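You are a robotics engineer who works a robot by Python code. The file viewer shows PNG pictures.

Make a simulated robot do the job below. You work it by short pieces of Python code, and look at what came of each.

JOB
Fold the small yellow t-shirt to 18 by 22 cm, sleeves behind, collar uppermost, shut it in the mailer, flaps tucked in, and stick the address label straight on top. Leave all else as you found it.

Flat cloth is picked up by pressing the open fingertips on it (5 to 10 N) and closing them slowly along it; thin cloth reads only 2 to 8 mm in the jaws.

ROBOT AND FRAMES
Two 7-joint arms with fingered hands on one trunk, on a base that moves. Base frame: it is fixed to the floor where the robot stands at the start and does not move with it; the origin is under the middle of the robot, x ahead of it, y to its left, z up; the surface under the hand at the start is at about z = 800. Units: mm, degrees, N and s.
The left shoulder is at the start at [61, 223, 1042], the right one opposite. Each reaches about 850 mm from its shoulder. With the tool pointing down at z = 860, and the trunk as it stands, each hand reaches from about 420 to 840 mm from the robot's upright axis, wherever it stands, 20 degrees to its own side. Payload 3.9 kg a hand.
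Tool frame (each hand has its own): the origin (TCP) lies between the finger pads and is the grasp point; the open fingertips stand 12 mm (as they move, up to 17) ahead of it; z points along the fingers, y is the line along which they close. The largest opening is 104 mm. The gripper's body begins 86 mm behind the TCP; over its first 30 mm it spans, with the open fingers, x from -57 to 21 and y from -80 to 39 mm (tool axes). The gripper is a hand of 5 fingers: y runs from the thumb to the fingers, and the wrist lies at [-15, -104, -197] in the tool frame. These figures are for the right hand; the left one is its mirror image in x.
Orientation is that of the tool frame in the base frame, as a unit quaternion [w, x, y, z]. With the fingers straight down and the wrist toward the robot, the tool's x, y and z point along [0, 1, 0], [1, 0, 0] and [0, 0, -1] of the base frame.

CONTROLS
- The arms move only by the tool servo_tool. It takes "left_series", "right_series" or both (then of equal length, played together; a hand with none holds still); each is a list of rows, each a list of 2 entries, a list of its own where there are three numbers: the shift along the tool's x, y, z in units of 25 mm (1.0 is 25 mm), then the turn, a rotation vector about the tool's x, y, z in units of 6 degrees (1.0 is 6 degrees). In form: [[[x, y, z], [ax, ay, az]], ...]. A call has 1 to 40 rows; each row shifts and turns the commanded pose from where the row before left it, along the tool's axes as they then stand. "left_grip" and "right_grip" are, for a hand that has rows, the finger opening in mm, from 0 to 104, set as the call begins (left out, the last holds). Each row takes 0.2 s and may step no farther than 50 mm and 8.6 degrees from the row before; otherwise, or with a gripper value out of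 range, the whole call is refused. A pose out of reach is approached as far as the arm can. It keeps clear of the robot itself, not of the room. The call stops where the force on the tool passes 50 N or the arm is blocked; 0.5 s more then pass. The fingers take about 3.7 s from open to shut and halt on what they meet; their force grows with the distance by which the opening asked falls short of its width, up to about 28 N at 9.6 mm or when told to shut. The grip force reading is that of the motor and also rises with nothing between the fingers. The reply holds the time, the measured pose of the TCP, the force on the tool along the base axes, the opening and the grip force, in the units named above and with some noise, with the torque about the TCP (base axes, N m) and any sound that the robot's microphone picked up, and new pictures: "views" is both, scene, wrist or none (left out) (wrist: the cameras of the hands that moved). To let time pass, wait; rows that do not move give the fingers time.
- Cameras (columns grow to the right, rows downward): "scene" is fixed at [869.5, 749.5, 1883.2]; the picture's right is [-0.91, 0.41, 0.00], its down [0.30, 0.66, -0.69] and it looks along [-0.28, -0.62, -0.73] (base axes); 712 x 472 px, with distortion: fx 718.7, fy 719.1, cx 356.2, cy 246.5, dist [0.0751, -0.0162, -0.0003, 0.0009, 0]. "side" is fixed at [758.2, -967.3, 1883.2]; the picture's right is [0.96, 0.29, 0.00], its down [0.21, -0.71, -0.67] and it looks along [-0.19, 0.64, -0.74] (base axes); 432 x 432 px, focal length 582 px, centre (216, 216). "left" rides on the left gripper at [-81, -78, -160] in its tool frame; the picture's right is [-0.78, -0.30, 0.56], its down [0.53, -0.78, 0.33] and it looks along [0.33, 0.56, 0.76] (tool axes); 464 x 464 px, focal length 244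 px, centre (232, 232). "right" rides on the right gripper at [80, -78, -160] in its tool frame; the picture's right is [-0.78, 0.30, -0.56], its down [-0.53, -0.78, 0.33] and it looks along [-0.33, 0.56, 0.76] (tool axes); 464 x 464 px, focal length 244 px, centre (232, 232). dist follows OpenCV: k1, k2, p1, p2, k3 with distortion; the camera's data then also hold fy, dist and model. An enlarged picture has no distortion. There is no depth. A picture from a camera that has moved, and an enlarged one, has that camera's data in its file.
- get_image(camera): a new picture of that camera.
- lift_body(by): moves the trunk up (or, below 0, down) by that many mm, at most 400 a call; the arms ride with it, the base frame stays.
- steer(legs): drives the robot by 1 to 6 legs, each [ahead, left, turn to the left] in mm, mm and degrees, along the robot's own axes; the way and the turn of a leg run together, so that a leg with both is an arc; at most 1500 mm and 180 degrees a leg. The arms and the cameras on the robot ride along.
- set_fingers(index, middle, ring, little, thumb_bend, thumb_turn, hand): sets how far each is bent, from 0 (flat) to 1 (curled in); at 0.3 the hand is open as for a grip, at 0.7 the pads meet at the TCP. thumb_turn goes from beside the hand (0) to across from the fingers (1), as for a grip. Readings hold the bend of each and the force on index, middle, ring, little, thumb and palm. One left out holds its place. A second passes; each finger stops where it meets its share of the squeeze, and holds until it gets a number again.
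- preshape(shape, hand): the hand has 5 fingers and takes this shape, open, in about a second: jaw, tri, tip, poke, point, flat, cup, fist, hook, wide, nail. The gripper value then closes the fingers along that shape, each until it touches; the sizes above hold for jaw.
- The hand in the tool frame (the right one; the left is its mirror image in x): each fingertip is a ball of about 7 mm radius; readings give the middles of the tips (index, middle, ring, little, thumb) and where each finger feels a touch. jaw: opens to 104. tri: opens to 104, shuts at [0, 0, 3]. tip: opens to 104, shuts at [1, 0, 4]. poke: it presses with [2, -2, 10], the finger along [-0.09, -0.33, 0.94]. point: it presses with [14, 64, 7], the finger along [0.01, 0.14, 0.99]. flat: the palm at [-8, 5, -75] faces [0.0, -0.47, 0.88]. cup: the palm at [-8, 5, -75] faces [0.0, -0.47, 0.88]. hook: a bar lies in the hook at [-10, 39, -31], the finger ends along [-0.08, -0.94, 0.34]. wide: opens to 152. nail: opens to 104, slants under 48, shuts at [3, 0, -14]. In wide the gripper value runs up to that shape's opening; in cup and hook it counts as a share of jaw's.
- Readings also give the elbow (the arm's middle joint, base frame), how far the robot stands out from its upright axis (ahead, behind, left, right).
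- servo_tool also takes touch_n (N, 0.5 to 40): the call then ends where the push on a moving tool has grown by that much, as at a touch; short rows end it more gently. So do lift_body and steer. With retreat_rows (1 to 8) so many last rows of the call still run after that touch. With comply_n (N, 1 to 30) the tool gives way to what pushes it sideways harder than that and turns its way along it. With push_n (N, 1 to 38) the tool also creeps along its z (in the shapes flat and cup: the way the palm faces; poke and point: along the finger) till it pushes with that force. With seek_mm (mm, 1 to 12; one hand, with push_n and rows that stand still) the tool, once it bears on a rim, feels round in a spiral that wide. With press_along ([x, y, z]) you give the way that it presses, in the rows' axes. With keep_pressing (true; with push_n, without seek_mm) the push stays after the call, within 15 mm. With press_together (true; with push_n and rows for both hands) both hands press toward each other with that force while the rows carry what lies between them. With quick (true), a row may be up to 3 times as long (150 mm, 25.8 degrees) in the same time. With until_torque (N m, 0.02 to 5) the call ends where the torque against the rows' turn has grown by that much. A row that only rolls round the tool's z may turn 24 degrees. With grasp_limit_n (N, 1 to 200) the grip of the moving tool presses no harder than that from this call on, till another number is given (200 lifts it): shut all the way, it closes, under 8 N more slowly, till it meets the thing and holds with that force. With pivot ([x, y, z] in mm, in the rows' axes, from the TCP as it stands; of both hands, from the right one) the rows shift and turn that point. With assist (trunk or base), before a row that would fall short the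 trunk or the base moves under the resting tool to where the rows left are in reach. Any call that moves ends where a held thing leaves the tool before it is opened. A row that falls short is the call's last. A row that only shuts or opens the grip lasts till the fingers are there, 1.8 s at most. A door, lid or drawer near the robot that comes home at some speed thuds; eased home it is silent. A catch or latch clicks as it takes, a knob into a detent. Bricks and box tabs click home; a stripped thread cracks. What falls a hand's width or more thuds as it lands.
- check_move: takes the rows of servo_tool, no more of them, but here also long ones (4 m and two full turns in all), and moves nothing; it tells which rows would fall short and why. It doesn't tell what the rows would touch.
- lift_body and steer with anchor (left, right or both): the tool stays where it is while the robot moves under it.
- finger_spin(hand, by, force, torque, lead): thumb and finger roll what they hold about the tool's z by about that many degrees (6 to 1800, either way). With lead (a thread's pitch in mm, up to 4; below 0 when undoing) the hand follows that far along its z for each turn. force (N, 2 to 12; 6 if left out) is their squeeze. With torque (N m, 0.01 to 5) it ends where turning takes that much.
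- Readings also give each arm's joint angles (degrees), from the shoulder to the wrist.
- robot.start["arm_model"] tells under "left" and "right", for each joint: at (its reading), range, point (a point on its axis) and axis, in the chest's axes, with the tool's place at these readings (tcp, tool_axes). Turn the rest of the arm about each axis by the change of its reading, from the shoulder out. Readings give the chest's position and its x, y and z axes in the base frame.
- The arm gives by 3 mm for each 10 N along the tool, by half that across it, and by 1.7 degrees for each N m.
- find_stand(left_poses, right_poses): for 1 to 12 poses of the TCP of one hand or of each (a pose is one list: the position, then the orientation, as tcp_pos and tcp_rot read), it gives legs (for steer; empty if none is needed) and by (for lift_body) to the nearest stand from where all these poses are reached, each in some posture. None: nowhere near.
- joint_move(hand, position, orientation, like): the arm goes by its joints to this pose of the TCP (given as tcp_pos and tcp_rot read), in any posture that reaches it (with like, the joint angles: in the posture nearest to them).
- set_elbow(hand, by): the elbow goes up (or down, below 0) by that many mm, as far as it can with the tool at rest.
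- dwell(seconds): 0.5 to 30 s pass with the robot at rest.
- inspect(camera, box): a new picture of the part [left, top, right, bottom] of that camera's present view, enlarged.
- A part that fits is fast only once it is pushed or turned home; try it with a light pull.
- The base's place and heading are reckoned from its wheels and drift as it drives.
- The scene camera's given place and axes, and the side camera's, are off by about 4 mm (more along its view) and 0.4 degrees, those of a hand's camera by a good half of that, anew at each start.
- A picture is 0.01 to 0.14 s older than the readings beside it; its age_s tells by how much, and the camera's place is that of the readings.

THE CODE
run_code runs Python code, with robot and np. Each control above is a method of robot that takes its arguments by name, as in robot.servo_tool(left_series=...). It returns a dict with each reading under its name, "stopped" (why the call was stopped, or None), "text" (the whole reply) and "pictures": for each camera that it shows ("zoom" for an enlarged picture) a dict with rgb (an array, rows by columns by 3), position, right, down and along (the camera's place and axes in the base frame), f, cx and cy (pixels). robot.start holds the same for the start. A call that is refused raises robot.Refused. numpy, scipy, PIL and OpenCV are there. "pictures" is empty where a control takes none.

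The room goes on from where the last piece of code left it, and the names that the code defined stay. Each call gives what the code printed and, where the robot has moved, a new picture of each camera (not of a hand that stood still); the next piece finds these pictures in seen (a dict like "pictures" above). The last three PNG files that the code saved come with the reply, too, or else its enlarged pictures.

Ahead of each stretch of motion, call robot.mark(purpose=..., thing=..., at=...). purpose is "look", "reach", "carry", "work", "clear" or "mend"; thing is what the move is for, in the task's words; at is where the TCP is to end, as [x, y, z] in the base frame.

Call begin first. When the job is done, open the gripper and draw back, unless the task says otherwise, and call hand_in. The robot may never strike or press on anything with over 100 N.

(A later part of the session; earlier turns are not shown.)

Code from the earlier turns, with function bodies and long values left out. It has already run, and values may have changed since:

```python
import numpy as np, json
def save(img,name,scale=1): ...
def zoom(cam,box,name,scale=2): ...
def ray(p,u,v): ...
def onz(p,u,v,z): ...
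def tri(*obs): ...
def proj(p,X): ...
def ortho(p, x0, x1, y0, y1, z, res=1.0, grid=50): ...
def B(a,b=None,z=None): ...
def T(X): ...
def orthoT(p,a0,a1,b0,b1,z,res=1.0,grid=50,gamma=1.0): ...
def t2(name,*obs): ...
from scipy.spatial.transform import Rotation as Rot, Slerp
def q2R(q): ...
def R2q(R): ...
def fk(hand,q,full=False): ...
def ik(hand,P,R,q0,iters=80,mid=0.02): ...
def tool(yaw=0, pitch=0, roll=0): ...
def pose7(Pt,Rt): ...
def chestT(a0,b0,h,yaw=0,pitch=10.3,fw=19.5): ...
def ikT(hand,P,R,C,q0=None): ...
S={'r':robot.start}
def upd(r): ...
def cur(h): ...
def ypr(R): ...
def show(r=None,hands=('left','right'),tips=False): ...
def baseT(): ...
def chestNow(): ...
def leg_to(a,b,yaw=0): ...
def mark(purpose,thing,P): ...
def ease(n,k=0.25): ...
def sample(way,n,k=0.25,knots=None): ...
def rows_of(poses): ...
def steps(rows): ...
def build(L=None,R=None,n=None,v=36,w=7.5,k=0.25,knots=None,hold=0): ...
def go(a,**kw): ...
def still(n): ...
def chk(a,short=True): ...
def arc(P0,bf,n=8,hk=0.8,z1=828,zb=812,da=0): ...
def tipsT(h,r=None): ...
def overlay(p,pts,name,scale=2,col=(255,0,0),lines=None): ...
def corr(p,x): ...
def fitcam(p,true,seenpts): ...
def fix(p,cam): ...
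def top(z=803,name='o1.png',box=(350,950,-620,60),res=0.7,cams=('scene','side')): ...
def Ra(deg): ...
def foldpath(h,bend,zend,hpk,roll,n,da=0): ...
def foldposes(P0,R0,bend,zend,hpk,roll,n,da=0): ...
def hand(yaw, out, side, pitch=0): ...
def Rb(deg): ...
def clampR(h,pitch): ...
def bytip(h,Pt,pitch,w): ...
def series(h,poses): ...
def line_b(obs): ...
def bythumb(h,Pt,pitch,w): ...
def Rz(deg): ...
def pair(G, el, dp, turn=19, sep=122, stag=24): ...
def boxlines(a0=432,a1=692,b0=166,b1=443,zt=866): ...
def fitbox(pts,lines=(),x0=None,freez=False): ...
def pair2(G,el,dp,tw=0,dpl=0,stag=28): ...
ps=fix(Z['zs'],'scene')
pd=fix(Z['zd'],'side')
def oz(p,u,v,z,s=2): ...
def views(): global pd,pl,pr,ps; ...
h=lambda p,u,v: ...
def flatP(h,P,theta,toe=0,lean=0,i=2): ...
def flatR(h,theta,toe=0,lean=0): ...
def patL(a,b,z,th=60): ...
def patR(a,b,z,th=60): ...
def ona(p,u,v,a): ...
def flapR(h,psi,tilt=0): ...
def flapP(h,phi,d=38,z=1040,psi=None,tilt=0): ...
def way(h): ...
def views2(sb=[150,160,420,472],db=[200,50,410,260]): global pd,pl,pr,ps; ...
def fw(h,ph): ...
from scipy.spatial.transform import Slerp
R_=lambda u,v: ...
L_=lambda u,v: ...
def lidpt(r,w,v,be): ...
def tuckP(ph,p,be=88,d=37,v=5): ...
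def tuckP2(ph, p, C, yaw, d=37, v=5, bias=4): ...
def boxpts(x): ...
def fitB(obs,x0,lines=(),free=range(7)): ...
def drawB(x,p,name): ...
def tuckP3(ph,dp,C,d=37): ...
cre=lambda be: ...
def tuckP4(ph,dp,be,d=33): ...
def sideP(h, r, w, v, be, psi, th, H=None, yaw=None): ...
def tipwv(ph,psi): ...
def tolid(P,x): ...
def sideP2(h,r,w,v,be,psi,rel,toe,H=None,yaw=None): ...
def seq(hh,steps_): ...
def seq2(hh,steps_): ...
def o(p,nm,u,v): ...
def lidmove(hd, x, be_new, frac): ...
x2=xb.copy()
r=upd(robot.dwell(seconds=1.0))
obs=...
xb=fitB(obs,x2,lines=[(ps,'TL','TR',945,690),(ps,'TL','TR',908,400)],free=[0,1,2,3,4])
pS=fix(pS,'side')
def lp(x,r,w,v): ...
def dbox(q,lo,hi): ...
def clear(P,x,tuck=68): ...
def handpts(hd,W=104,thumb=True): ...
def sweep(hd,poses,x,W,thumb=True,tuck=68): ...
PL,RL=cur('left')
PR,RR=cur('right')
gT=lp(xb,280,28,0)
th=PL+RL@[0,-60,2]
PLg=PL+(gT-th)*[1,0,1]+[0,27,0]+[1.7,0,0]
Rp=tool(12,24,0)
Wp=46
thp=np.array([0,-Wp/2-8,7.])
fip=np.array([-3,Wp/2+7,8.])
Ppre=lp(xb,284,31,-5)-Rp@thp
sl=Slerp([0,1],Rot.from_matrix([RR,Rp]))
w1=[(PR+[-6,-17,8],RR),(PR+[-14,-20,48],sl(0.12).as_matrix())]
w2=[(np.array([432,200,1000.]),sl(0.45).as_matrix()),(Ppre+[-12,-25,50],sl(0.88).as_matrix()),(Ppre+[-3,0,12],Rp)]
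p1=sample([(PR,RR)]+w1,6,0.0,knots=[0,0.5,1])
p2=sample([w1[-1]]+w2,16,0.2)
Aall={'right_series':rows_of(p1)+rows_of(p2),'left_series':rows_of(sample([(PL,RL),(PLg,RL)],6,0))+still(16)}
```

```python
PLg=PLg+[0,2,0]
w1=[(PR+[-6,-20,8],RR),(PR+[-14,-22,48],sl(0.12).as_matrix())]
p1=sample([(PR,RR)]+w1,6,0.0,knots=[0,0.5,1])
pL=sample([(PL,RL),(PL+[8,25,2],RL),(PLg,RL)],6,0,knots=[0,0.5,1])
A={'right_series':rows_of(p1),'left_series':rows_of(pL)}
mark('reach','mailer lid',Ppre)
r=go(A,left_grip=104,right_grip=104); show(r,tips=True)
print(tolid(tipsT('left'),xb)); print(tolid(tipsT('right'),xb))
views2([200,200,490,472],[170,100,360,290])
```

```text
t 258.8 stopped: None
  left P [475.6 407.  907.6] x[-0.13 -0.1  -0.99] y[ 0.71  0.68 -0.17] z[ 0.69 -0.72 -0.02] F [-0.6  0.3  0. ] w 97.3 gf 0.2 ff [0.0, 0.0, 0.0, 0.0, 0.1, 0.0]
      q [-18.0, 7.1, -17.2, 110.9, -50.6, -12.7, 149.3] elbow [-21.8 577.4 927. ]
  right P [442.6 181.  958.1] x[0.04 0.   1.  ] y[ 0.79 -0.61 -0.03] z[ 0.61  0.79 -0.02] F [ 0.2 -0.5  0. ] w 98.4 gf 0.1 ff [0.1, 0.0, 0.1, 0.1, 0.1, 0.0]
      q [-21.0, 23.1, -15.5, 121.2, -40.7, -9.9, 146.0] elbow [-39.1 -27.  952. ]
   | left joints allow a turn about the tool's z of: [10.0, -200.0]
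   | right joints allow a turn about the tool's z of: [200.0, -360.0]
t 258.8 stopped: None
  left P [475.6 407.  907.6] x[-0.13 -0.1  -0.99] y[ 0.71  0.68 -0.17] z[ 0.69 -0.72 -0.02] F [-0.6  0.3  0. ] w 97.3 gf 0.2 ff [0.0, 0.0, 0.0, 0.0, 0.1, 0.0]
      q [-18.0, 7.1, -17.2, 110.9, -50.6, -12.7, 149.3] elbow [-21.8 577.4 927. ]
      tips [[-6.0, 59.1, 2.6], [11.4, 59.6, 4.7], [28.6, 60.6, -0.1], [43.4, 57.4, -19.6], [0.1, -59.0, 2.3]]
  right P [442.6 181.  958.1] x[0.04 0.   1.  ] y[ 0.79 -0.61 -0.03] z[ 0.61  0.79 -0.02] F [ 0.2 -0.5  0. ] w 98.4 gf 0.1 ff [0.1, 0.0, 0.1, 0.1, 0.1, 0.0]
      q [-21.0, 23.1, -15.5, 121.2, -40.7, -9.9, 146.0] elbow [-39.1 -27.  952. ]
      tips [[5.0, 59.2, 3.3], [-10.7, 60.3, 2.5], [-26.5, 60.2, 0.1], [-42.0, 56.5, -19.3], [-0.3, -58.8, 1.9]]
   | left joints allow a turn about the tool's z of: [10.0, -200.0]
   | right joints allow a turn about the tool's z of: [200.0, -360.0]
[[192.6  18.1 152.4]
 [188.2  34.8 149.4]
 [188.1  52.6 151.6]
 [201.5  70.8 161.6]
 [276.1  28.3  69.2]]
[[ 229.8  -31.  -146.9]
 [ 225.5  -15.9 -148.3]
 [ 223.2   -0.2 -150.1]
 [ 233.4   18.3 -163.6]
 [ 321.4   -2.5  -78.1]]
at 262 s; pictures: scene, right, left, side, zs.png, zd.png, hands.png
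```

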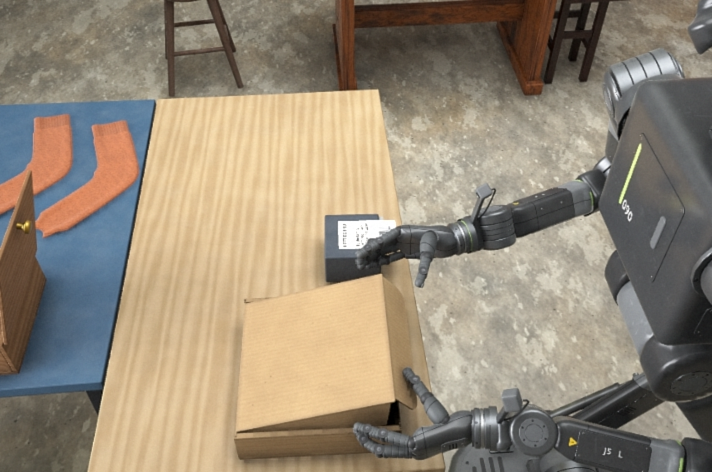

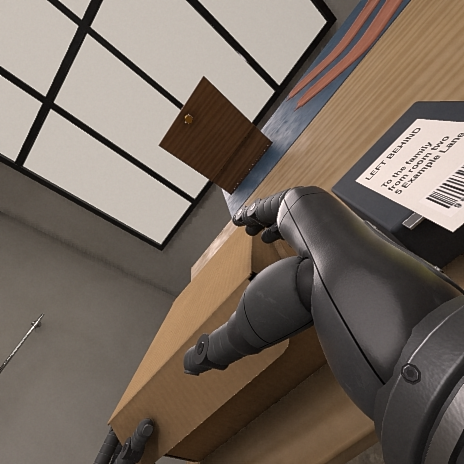

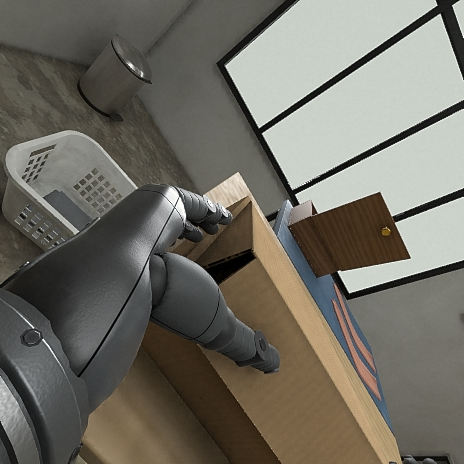

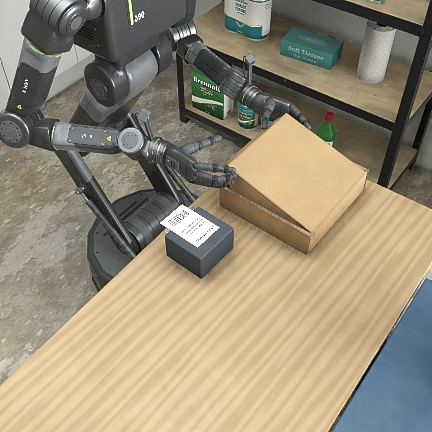

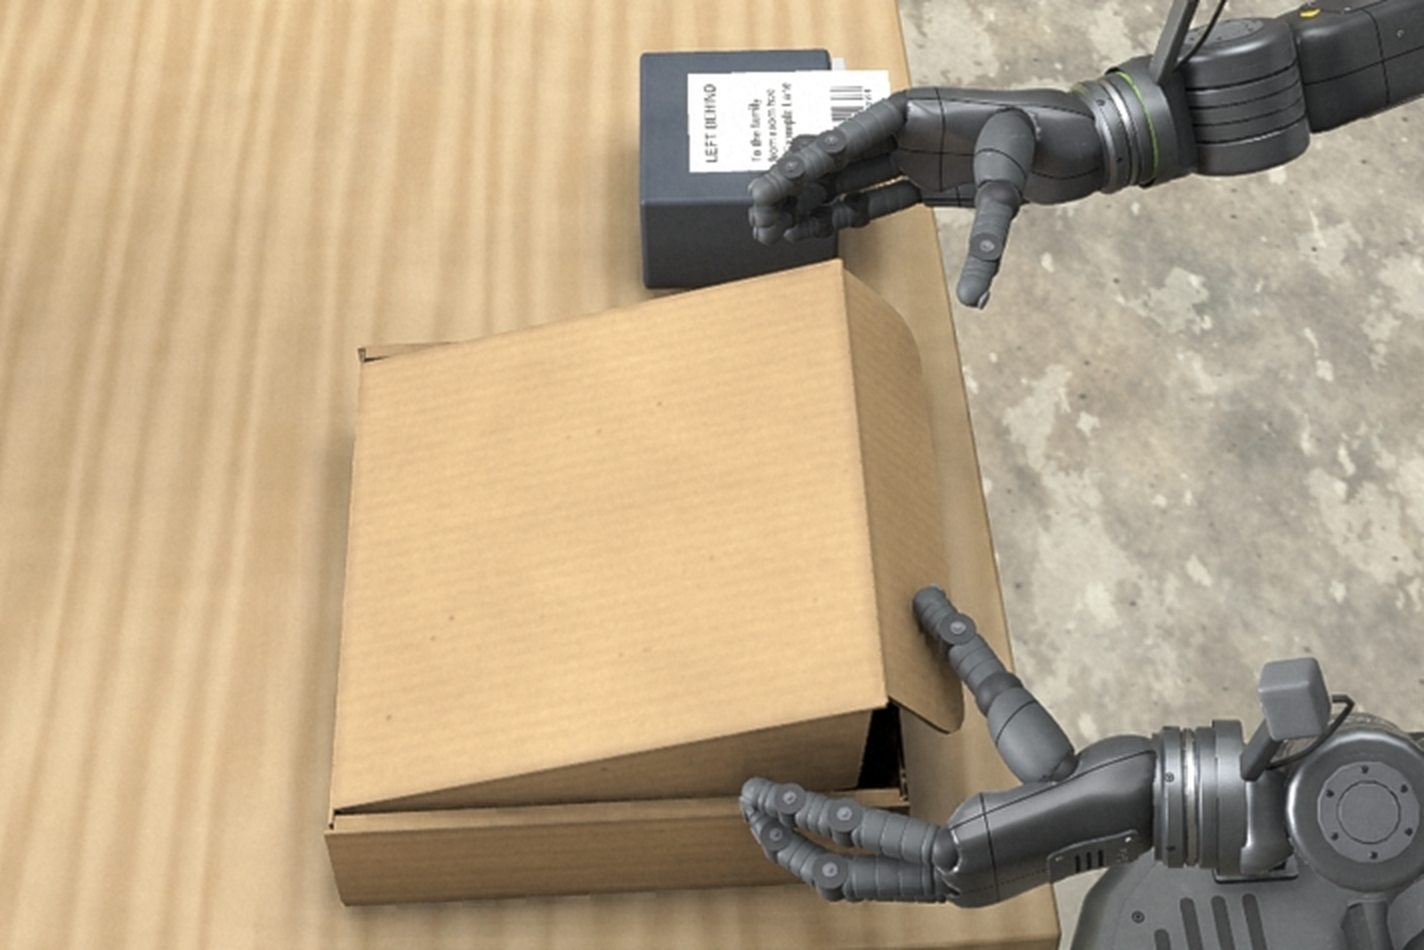

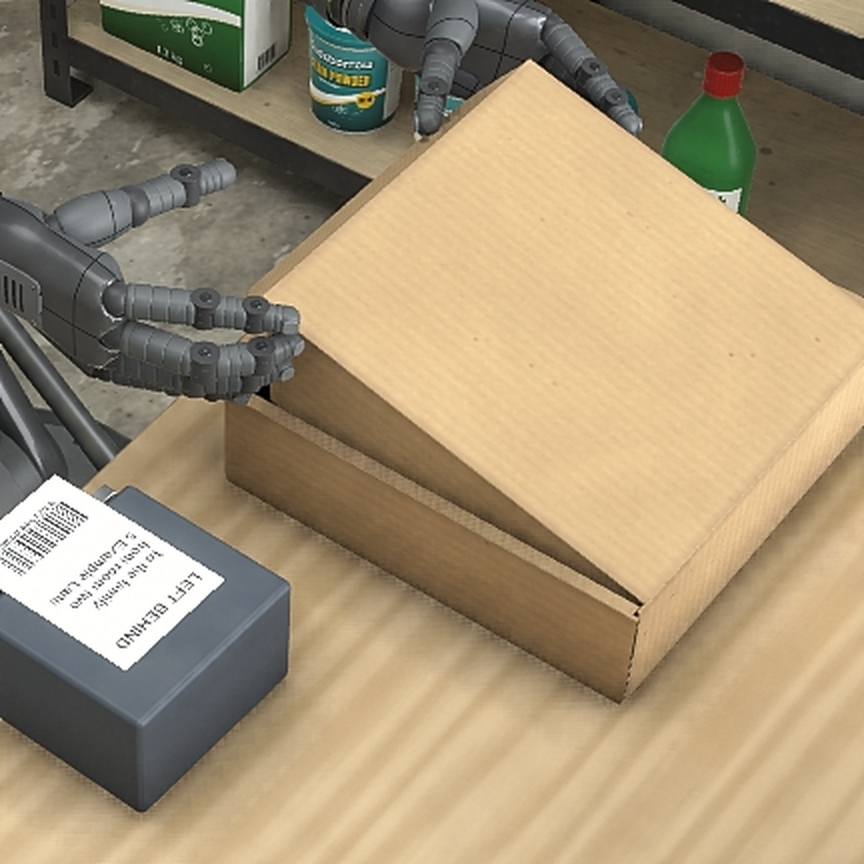

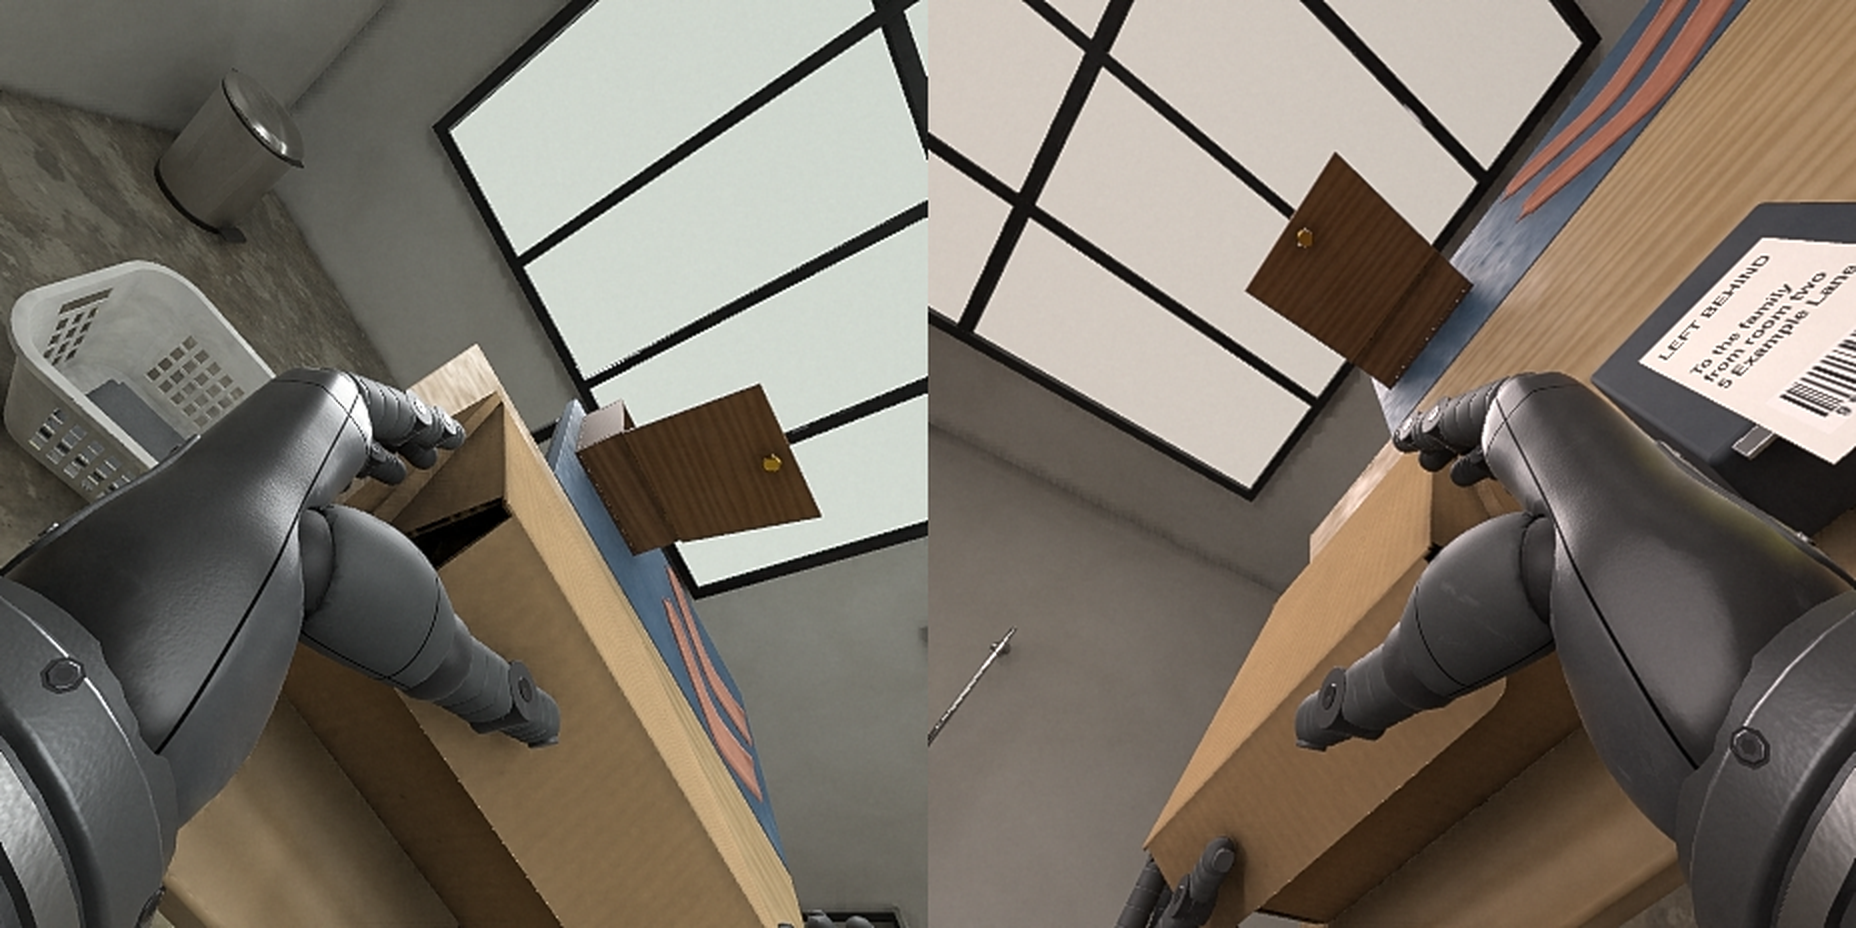

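```python
obs=[o(ps,'BLr',325,834),o(ps,'BLb',345,905),o(ps,'BRr',358,348),o(ps,'LCL',887,705),o(ps,'LCR',840,259),
     o(pd,'BRr',638,615),o(pd,'BRb',623,702),o(pd,'FRb',225,477),o(pd,'LCL',530,60)]
xb=fitB(obs,xb,lines=[(ps,'TL','TR',960,690),(ps,'TL','TR',922,400)],free=[0,1,2,3,4])
PL,RL=cur('left'); PR,RR=cur('right')
x16=xb.copy(); x16[3]=15.8
Ppre=lp(x16,285,31,-5)-Rp@thp; print('pre',Ppre,tolid(Ppre+Rp@fip,xb))
sl=Slerp([0,1],Rot.from_matrix([RR,Rp]))
w2=[(np.array([434,200,990.]),sl(0.35).as_matrix()),(Ppre+[-10,-25,42],sl(0.85).as_matrix()),(Ppre+[-2,0,7],Rp)]
p2=sample([(PR,RR)]+w2,16,0.2); sweep('right',p2[::2],xb,[max(46,104-28*0.4*i) for i in range(9)])
pL=sample([(PL,RL),(PL+[-6,14,0],RL),(PL+[-2,42,0],Rz(-4)@RL)],8,0.25); sweep('left',pL[::2],xb,104)
A={'right_series':rows_of(p2),'left_series':rows_of(pL)+still(8)}; chk(A)
```

```text
Ha,Hb,yaw,beta,tuck,flapL,flapR [707.4, 290.8, -1.4, 15.6, 67.6, 95.0, 95.0] res [0, 2, -2, 2, 1, 3, -1, -2, 1, 2, -1, 5, -2, 1, 1, 0, -3, -2, 1, -1]
pre [449.6 297.9 933.8] [[238.3  -8.    5.1]]
0 [443. 181. 958.] min lid,tuck,base,disp,table [ 15.  33.  46.  41. 101.] [2 2 3 7 7]
1 [440. 183. 967.] min lid,tuck,base,disp,table [ 14.  26.  58.  53. 118.] [2 2 3 7 7]
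2 [436. 189. 982.] min lid,tuck,base,disp,table [ 25.  29.  81.  86. 146.] [2 2 3 7 3]
3 [434. 200. 990.] min lid,tuck,base,disp,table [ 34.  35.  98. 117. 165.] [3 3 3 5 3]
4 [435. 216. 989.] min lid,tuck,base,disp,table [ 37.  38. 107. 140. 166.] [ 3  3  3  3 12]
5 [436. 240. 985.] min lid,tuck,base,disp,table [ 39.  40. 102. 162. 162.] [ 2  2 12  3 12]
6 [439. 265. 978.] min lid,tuck,base,disp,table [ 39.  40.  94. 187. 155.] [ 2  2 12  3 12]
7 [444. 287. 959.] min lid,tuck,base,disp,table [ 25.  26.  74. 204. 135.] [ 1  0 12  3 12]
8 [448. 298. 941.] min lid,tuck,base,disp,table [  8.  12.  56. 209. 118.] [ 0  0 12  3 12]
0 [476. 407. 908.] min lid,tuck,base,disp,table [ 12.   1.   3. 294.  46.] [ 1 12  2 12  5]
1 [471. 414. 908.] min lid,tuck,base,disp,table [ 17.   4.  10. 301.  48.] [12 12  2 12  5]
2 [470. 427. 908.] min lid,tuck,base,disp,table [ 20.   6.  22. 314.  50.] [12 12  2 12  3]
3 [471. 441. 908.] min lid,tuck,base,disp,table [ 20.   7.  35. 329.  53.] [12 12  2 12  3]
4 [474. 449. 908.] min lid,tuck,base,disp,table [ 19.   5.  42. 338.  56.] [12 12  2 12  3]
{'right_series': (16, array([17.5,  7. ])), 'left_series': (16, array([7., 1.]))} every row is in reach
at 265 s; pictures: scene, side
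```

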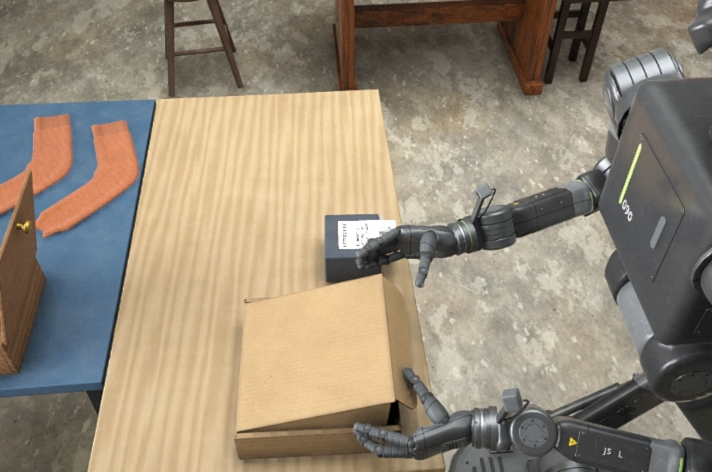

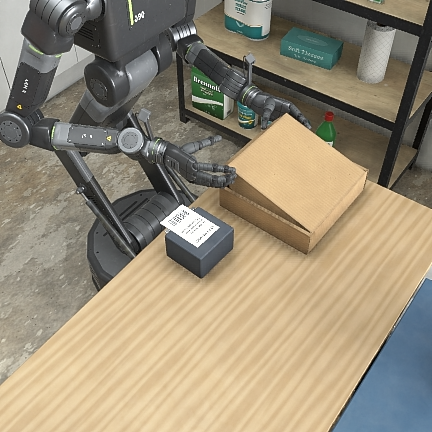

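```python
pL=sample([(PL,RL),(PL+[-6,14,0],RL),(PL+[-6,42,0],Rz(-4)@RL)],8,0.25)
A={'right_series':rows_of(p2),'left_series':rows_of(pL)+still(8)}
mark('reach','mailer lid',Ppre)
r=go(A,right_grip=46)
r=upd(robot.set_fingers(hand='left',index=0.52,middle=0.52,ring=0.52,little=0.3,thumb_bend=0.3,thumb_turn=0.0)); show(r,tips=True)
print(tolid(tipsT('left'),xb)); print(tolid(tipsT('right'),xb))
```

```text
t 270.1 stopped: None
  left P [469.3 449.6 907.6] x[-0.14 -0.09 -0.99] y[ 0.75  0.64 -0.16] z[ 0.65 -0.76 -0.02] F [-0.5  0.4  0. ] w 97.3 gf 0.0 ff [0.0, 0.0, 0.0, 0.0, 0.1, 0.0]
      q [-19.3, 16.2, -13.8, 112.4, -38.9, -8.6, 146.4] elbow [-23.9 629.8 938. ]
  right P [447.5 297.4 940.9] x[-0.2   0.98 -0.01] y[0.89 0.19 0.41] z[ 0.4   0.08 -0.91] F [-0.2 -0.3  0.1] w 46.5 gf 0.0 ff [0.0, 0.0, 0.0, 0.0, 0.1, 0.0]
      q [33.1, 26.6, -68.9, 127.4, -13.0, -82.7, 62.7] elbow [222.1 -37.3 992. ]
   | left joints allow a turn about the tool's z of: [30.0, -190.0]
   | right joints allow a turn about the tool's z of: [70.0, -300.0]
t 271.7 stopped: None
  left P [469.1 449.2 907.4] x[-0.14 -0.09 -0.99] y[ 0.75  0.64 -0.16] z[ 0.65 -0.76 -0.02] F [-0.6  0.1  0.2] w 93.6 gf 0.0 ff [0.0, 0.0, 0.0, 0.0, 0.1, 0.0]
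      q [-19.3, 16.1, -13.8, 112.4, -38.9, -8.5, 146.4] elbow [-24.4 628.5 938. ]
      tips [[-6.2, 35.2, 4.9], [11.3, 30.8, 4.0], [27.3, 30.8, 0.0], [43.4, 57.4, -19.6], [-57.1, -57.6, -12.4]]
  right P [447.5 297.5 940.9] x[-0.2   0.98 -0.01] y[0.89 0.19 0.41] z[ 0.4   0.08 -0.91] F [ 0.  -0.3  0. ] w 46.5 gf 0.0 ff [0.0, 0.0, 0.1, 0.0, 0.0, 0.0]
      q [33.1, 26.6, -68.9, 127.4, -13.0, -82.7, 62.7] elbow [222.1 -37.3 992. ]
      tips [[5.9, 29.7, 3.6], [-11.2, 30.1, 3.7], [-26.8, 31.6, -0.2], [-43.5, 33.8, -12.7], [0.0, -31.2, 3.2]]
[[215.2  17.7 172.7]
 [216.7  35.3 168.8]
 [217.1  51.7 170.3]
 [207.5  69.8 200.8]
 [303.1 -26.  129.6]]
[[247.1 -17.   12.8]
 [243.  -18.3  -3.8]
 [240.9 -23.3 -19. ]
 [243.5 -35.5 -35.9]
 [291.6  20.7  -5.8]]
at 272 s; pictures: scene, right, left, side
```

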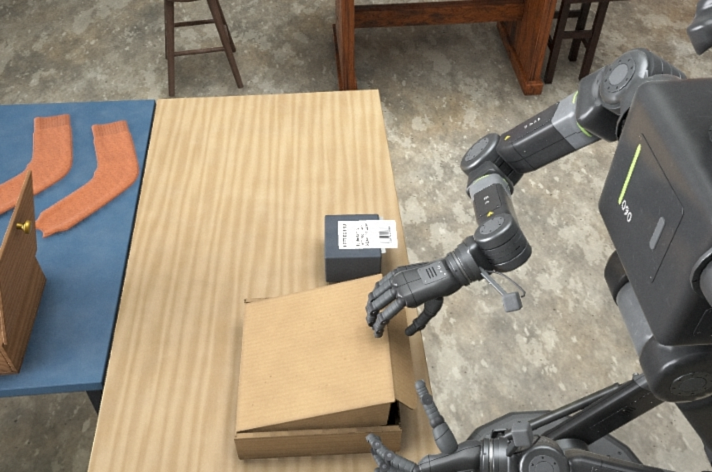

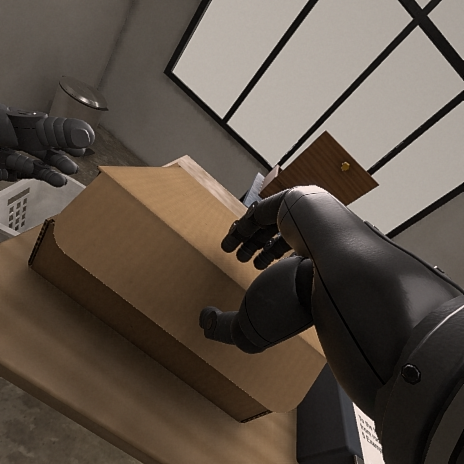

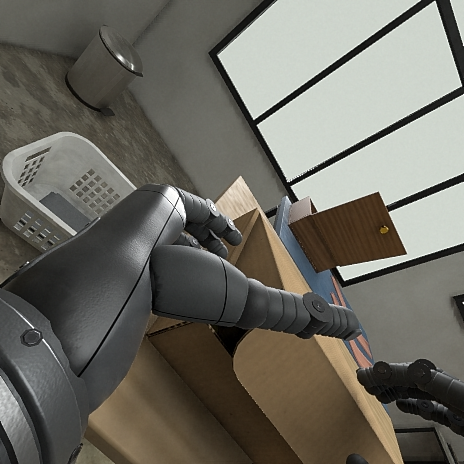

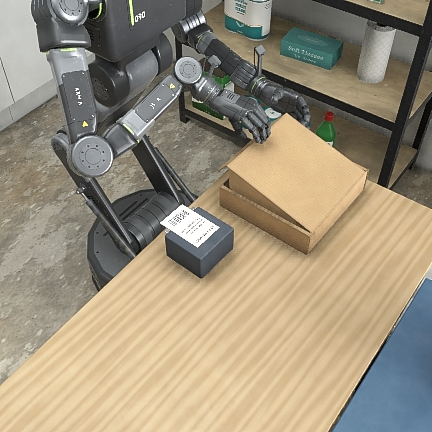

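```python
def bp(x,u,v,z): return np.array([x[0],x[1],0])+Rz(x[2])@np.array([u,v,z])
PL,RL=cur('left'); PR,RR=cur('right')
Rk=Rz(xb[2])@flapR('left',10,12); mt=np.array([11.3,30.8,4.0])
sl=Slerp([0,1],Rot.from_matrix([RL,Rk]))
wl=[(bp(xb,-120,182,875)-sl(0.5).as_matrix()@mt,sl(0.5).as_matrix()),(bp(xb,8,168,852)-Rk@mt,Rk),(bp(xb,20,140,849)-Rk@mt,Rk),(bp(xb,17,115,848)-Rk@mt,Rk),(bp(xb,9.5,112,848)-Rk@mt,Rk)]
pL=sample([(PL,RL)]+wl,16,0.25,knots=[0,100,200,240,280,300])
hpL=np.array([[-6,31,4,7],[11.3,30.8,4,7],[27.3,30.8,0,7],[43.4,57.4,-19.6,7],[-6,44,-38,9],[27,44,-38,9],[-10,28,-80,12],[46,25,-85,12],[46,-40,-130,14],[-10,-30,-130,14],[15,-104,-197,45],[-81,-78,-160,28],[-80,-55,-30,8],[-40,-45,-85,16]])
for i,(P,R) in enumerate(pL):
    c=clear(hpL[:,:3]@R.T+P,xb)-hpL[:,3:4]; print(i,P.round(0),c.min(0).round(0),c.argmin(0))
dR=lp(xb,281.6,29.0,-5.8)-tipsT('right')[4]
pR=sample([(PR,RR),(PR+dR,RR)],6,0.3)
A={'left_series':rows_of(pL),'right_series':still(10)+rows_of(pR)}; chk(A); print(dR)
```

```text
0 [469. 449. 907.] [ 34.  53.  26. 390.  56.] [ 1  0  2 12  3]
1 [474. 451. 906.] [ 35.  58.  27. 392.  57.] [ 1  0  2 12  3]
2 [483. 454. 905.] [ 38.  61.  30. 394.  57.] [ 1 12  2 12  3]
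3 [497. 458. 902.] [ 42.  55.  34. 398.  58.] [ 1 12  2 12  3]
4 [517. 462. 898.] [ 45.  53.  37. 401.  58.] [ 1 12  1 12  3]
5 [541. 465. 893.] [ 46.  56.  38. 403.  57.] [ 0 12  1  1  3]
6 [566. 466. 888.] [ 46.  67.  37. 404.  54.] [ 0 12  1  0  2]
7 [598. 465. 882.] [ 44.  88.  35. 403.  48.] [ 0 12  1 12  2]
8 [634. 463. 875.] [ 40. 117.  32. 401.  41.] [ 0 12  0 12  2]
9 [667. 460. 869.] [ 36. 146.  26. 401.  35.] [ 0 12  0 12  2]
10 [688. 456. 864.] [ 31. 164.  21. 401.  30.] [ 0 12  0 12  3]
11 [697. 442. 862.] [ 22. 171.  14. 389.  20.] [ 0 12  0 12  3]
12 [700. 423. 861.] [ 14. 163.  11. 371.  15.] [ 0 11  2 12  3]
13 [698. 408. 860.] [ 12. 152.   9. 356.  15.] [ 0 11  2 12  3]
14 [696. 402. 860.] [ 10. 146.   7. 350.  15.] [ 0 11  2 12  3]
15 [692. 400. 860.] [  6. 142.   3. 347.  15.] [ 0 11  2 12  3]
16 [689. 399. 860.] [  4. 140.   0. 346.  15.] [ 0 11  2 12  3]
{'left_series': (16, array([37. ,  4.2])), 'right_series': (16, array([2.9, 0. ]))} every row is in reach
[  7.4  -0.1 -10.7]
at 272 s; pictures: scene, side
```

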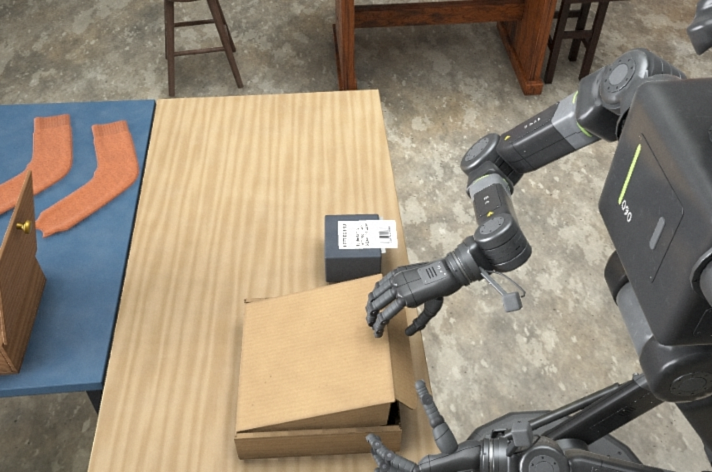

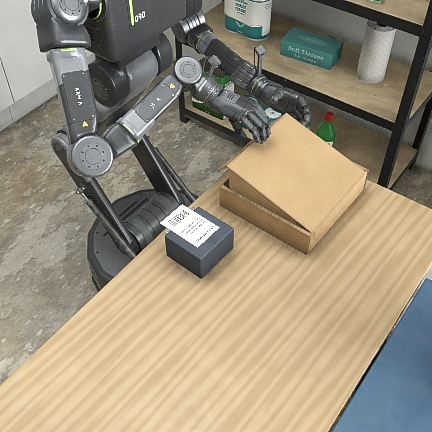

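```python
mark('reach','mailer',pL[-1][0])
r=go(A); show(r,tips=True)
print({k:v for k,v in S['r'].items() if 'touch' in k})
print((tipsT('left')-[xb[0],xb[1],0])@Rz(xb[2])); print(tolid(tipsT('right'),xb))
views2([200,200,490,472],[170,100,380,290])
```

```text
t 276.0 stopped: None
  left P [689.6 399.8 859.5] x[-0.03  0.2  -0.98] y[ 0.99  0.15 -0.  ] z[ 0.15 -0.97 -0.2 ] F [-0.3  0.2  0. ] w 129.7 gf 0.1 ff [0.1, 0.0, 0.2, 0.0, 0.0, 0.0]
      q [41.9, 17.5, -45.6, 37.7, -29.0, 33.0, 146.1] elbow [ 284.5  621.8 1014. ]
  right P [455.4 297.9 930.3] x[-0.2   0.98 -0.01] y[0.89 0.19 0.41] z[ 0.4   0.08 -0.91] F [ 0.3 -0.8  0.3] w 46.5 gf 0.1 ff [0.0, 0.0, 0.0, 0.0, 0.1, 0.0]
      q [33.3, 26.9, -69.6, 125.3, -13.3, -80.7, 63.9] elbow [222.8 -39.1 993. ]
   | left joints allow a turn about the tool's z of: [10.0, -10.0]
   | right joints allow a turn about the tool's z of: [70.0, -300.0]
t 276.0 stopped: None
  left P [689.6 399.8 859.5] x[-0.03  0.2  -0.98] y[ 0.99  0.15 -0.  ] z[ 0.15 -0.97 -0.2 ] F [-0.3  0.2  0. ] w 129.7 gf 0.1 ff [0.1, 0.0, 0.2, 0.0, 0.0, 0.0]
      q [41.9, 17.5, -45.6, 37.7, -29.0, 33.0, 146.1] elbow [ 284.5  621.8 1014. ]
      tips [[-6.1, 30.2, 4.3], [11.3, 30.8, 4.0], [27.3, 30.8, 0.0], [43.6, 55.2, -18.3], [-108.0, -27.7, -80.3]]
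  right P [455.4 297.9 930.3] x[-0.2   0.98 -0.01] y[0.89 0.19 0.41] z[ 0.4   0.08 -0.91] F [ 0.3 -0.8  0.3] w 46.5 gf 0.1 ff [0.0, 0.0, 0.0, 0.0, 0.1, 0.0]
      q [33.3, 26.9, -69.6, 125.3, -13.3, -80.7, 63.9] elbow [222.8 -39.1 993. ]
      tips [[5.9, 29.7, 3.6], [-11.2, 30.1, 3.7], [-26.8, 31.6, -0.2], [-43.5, 33.8, -12.7], [0.0, -31.2, 3.2]]
   | left joints allow a turn about the tool's z of: [10.0, -10.0]
   | right joints allow a turn about the tool's z of: [70.0, -300.0]
{}
[[ 10.2 108.4 864.5]
 [ 10.1 112.3 847.5]
 [  8.8 119.3 832.7]
 [ 29.1 144.5 820.4]
 [-57.3 159.5 981.7]]
[[236.7  -8.9  13.4]
 [232.6 -10.2  -3.2]
 [230.5 -15.2 -18.4]
 [233.1 -27.4 -35.3]
 [281.2  28.8  -5.3]]
at 276 s; pictures: scene, right, left, side, zs.png, zd.png, hands.png
```

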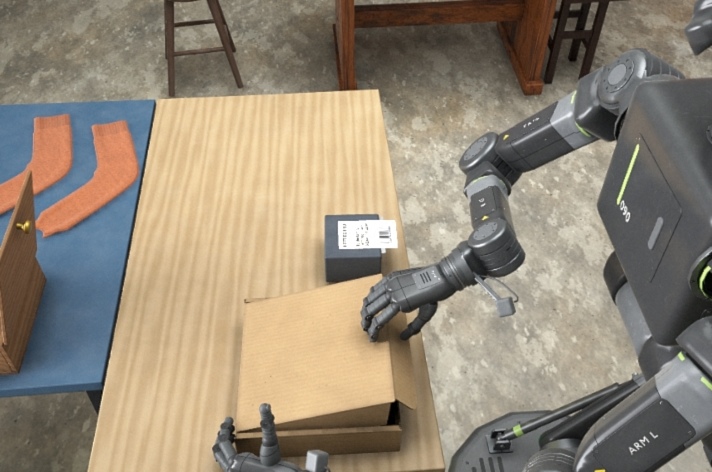

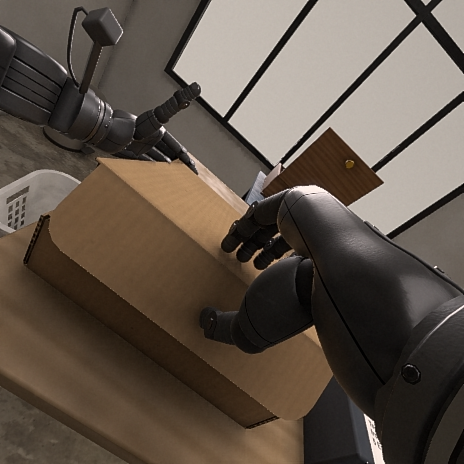

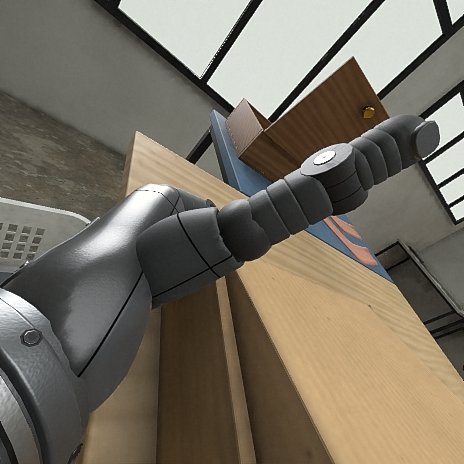

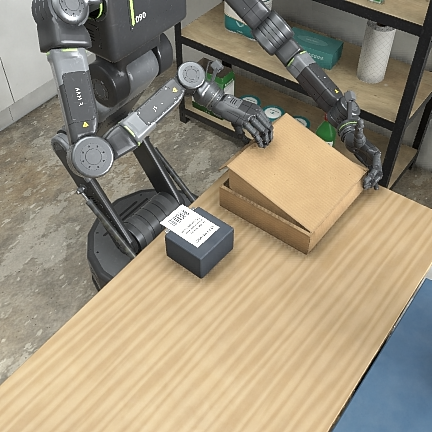

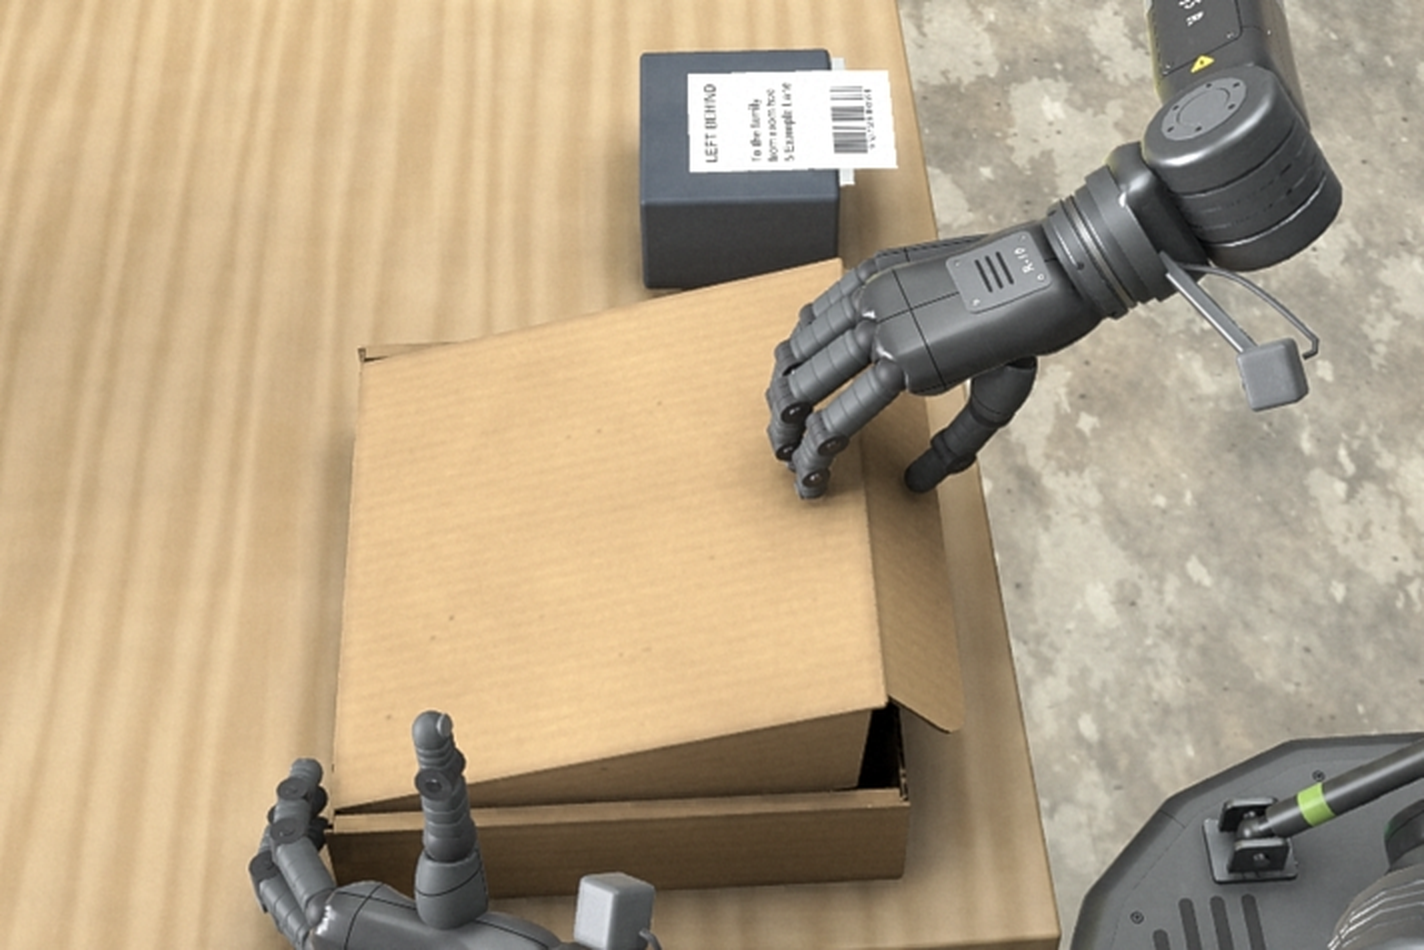

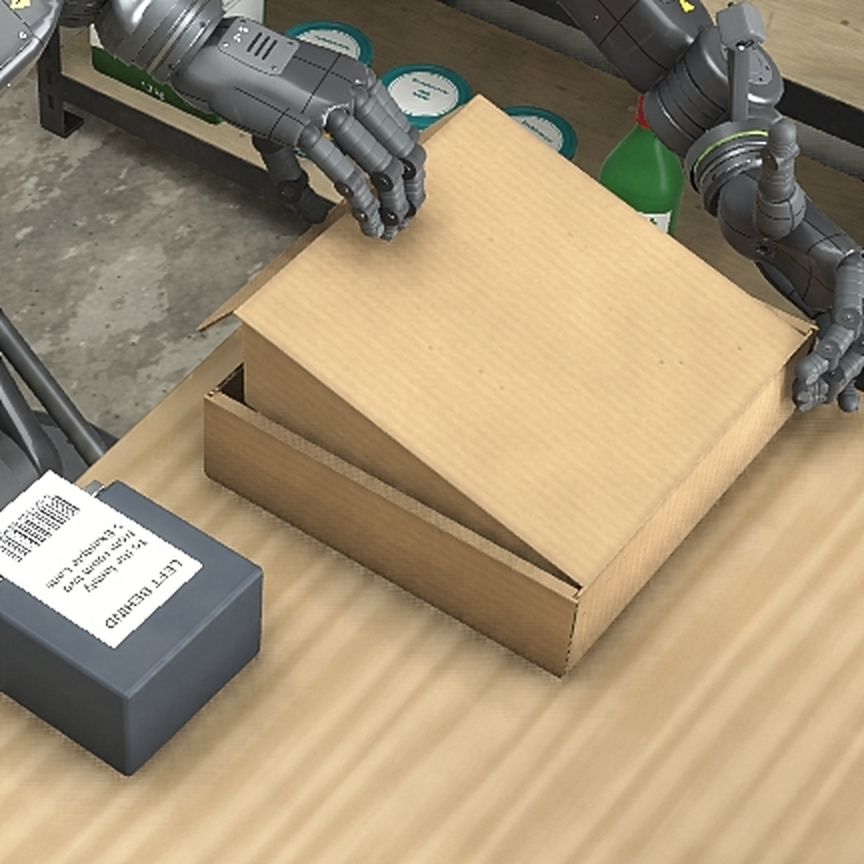

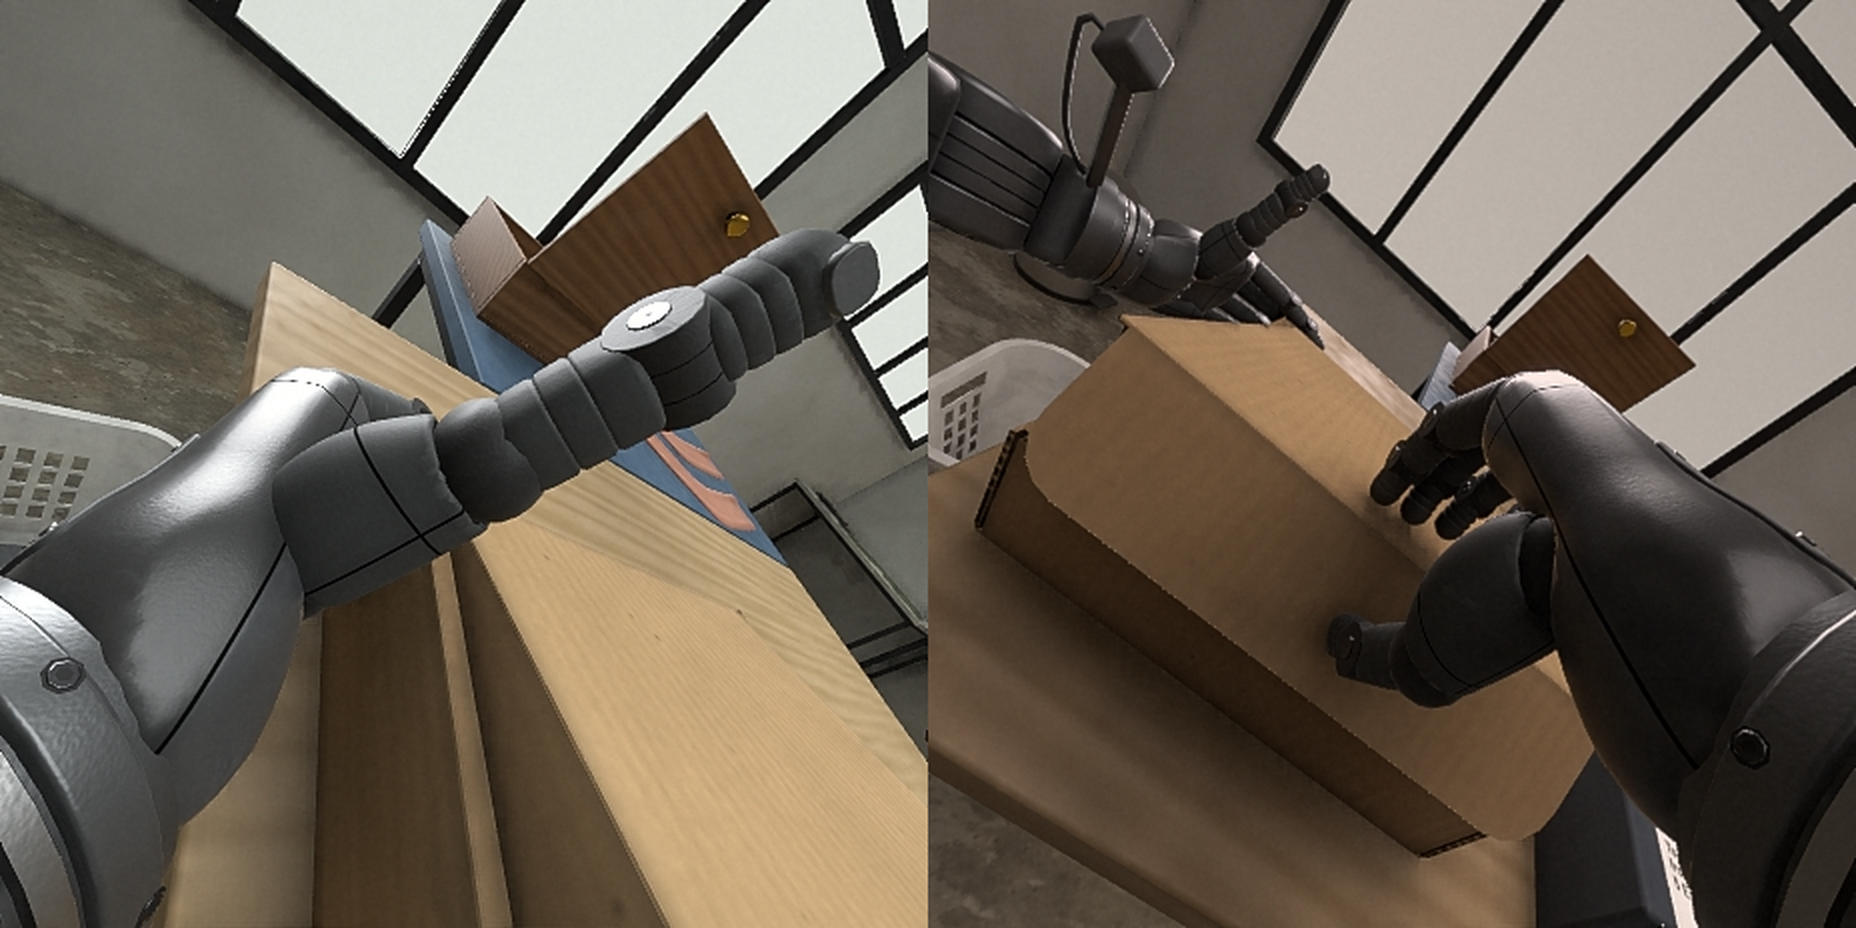

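```python
PL,RL=cur('left'); PR,RR=cur('right')
dR=lp(xb,281.2-32,28.8-2.0,-5.3)-lp(xb,281.2,28.8,-5.3)
A=build(L=[(PL+Rz(xb[2])@[-9,0,0],RL)],R=[(PR+dR,RR)],n=9,hold=2); chk(A)
mark('work','mailer front flap',PR+dR)
r=go(A); show(r,tips=True)
print((tipsT('left')-[xb[0],xb[1],0])@Rz(xb[2])); print(tolid(tipsT('right'),xb))
views2([200,200,490,472],[170,100,380,290])
```

```text
{'left_series': (11, array([1.3, 0. ])), 'right_series': (11, array([4.5, 0. ]))} every row is in reach
t 278.7 stopped: None
  left P [682.3 401.7 861.2] x[-0.03  0.2  -0.98] y[0.99 0.15 0.  ] z[ 0.15 -0.97 -0.2 ] F [5.6 2.4 0.3] w 130.4 gf 3.3 ff [1.0, 2.1, 3.3, 0.0, 0.0, 0.0]
      q [40.1, 19.4, -45.9, 42.3, -29.0, 30.7, 146.8] elbow [ 275.3  632.3 1010. ]
  right P [484.5 297.  923.5] x[-0.21  0.98 -0.01] y[0.9  0.19 0.4 ] z[ 0.39  0.08 -0.92] F [-5.6 -2.9  0.9] w 45.1 gf 0.1 ff [0.3, 0.0, 0.0, 0.1, 5.8, 0.0]
      q [35.0, 26.4, -67.8, 120.0, -10.5, -76.3, 63.2] elbow [230.3 -36.4 998. ]
   | left joints allow a turn about the tool's z of: [20.0, -20.0]
   | right joints allow a turn about the tool's z of: [70.0, -290.0]
t 278.7 stopped: None
  left P [682.3 401.7 861.2] x[-0.03  0.2  -0.98] y[0.99 0.15 0.  ] z[ 0.15 -0.97 -0.2 ] F [5.6 2.4 0.3] w 130.4 gf 3.3 ff [1.0, 2.1, 3.3, 0.0, 0.0, 0.0]
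      q [40.1, 19.4, -45.9, 42.3, -29.0, 30.7, 146.8] elbow [ 275.3  632.3 1010. ]
      tips [[-5.5, 31.6, 3.8], [14.2, 30.2, 4.0], [26.9, 32.2, 0.8], [43.6, 55.2, -18.3], [-108.0, -27.7, -80.3]]
  right P [484.5 297.  923.5] x[-0.21  0.98 -0.01] y[0.9  0.19 0.4 ] z[ 0.39  0.08 -0.92] F [-5.6 -2.9  0.9] w 45.1 gf 0.1 ff [0.3, 0.0, 0.0, 0.1, 5.8, 0.0]
      q [35.0, 26.4, -67.8, 120.0, -10.5, -76.3, 63.2] elbow [230.3 -36.4 998. ]
      tips [[5.9, 29.7, 3.6], [-11.2, 30.1, 3.7], [-26.8, 31.6, -0.2], [-43.5, 33.8, -12.7], [0.0, -31.2, 3.2]]
   | left joints allow a turn about the tool's z of: [20.0, -20.0]
   | right joints allow a turn about the tool's z of: [70.0, -290.0]
[[  4.1 111.1 865.8]
 [  2.1 114.7 846.5]
 [  3.  120.7 834.7]
 [ 21.8 146.5 822.3]
 [-65.3 160.9 983.3]]
[[206.7 -10.   13.2]
 [202.6 -11.3  -3.3]
 [200.5 -16.3 -18.5]
 [203.  -28.6 -35.4]
 [251.4  27.4  -5.5]]
at 279 s; pictures: scene, right, left, side, zs.png, zd.png, hands.png
```

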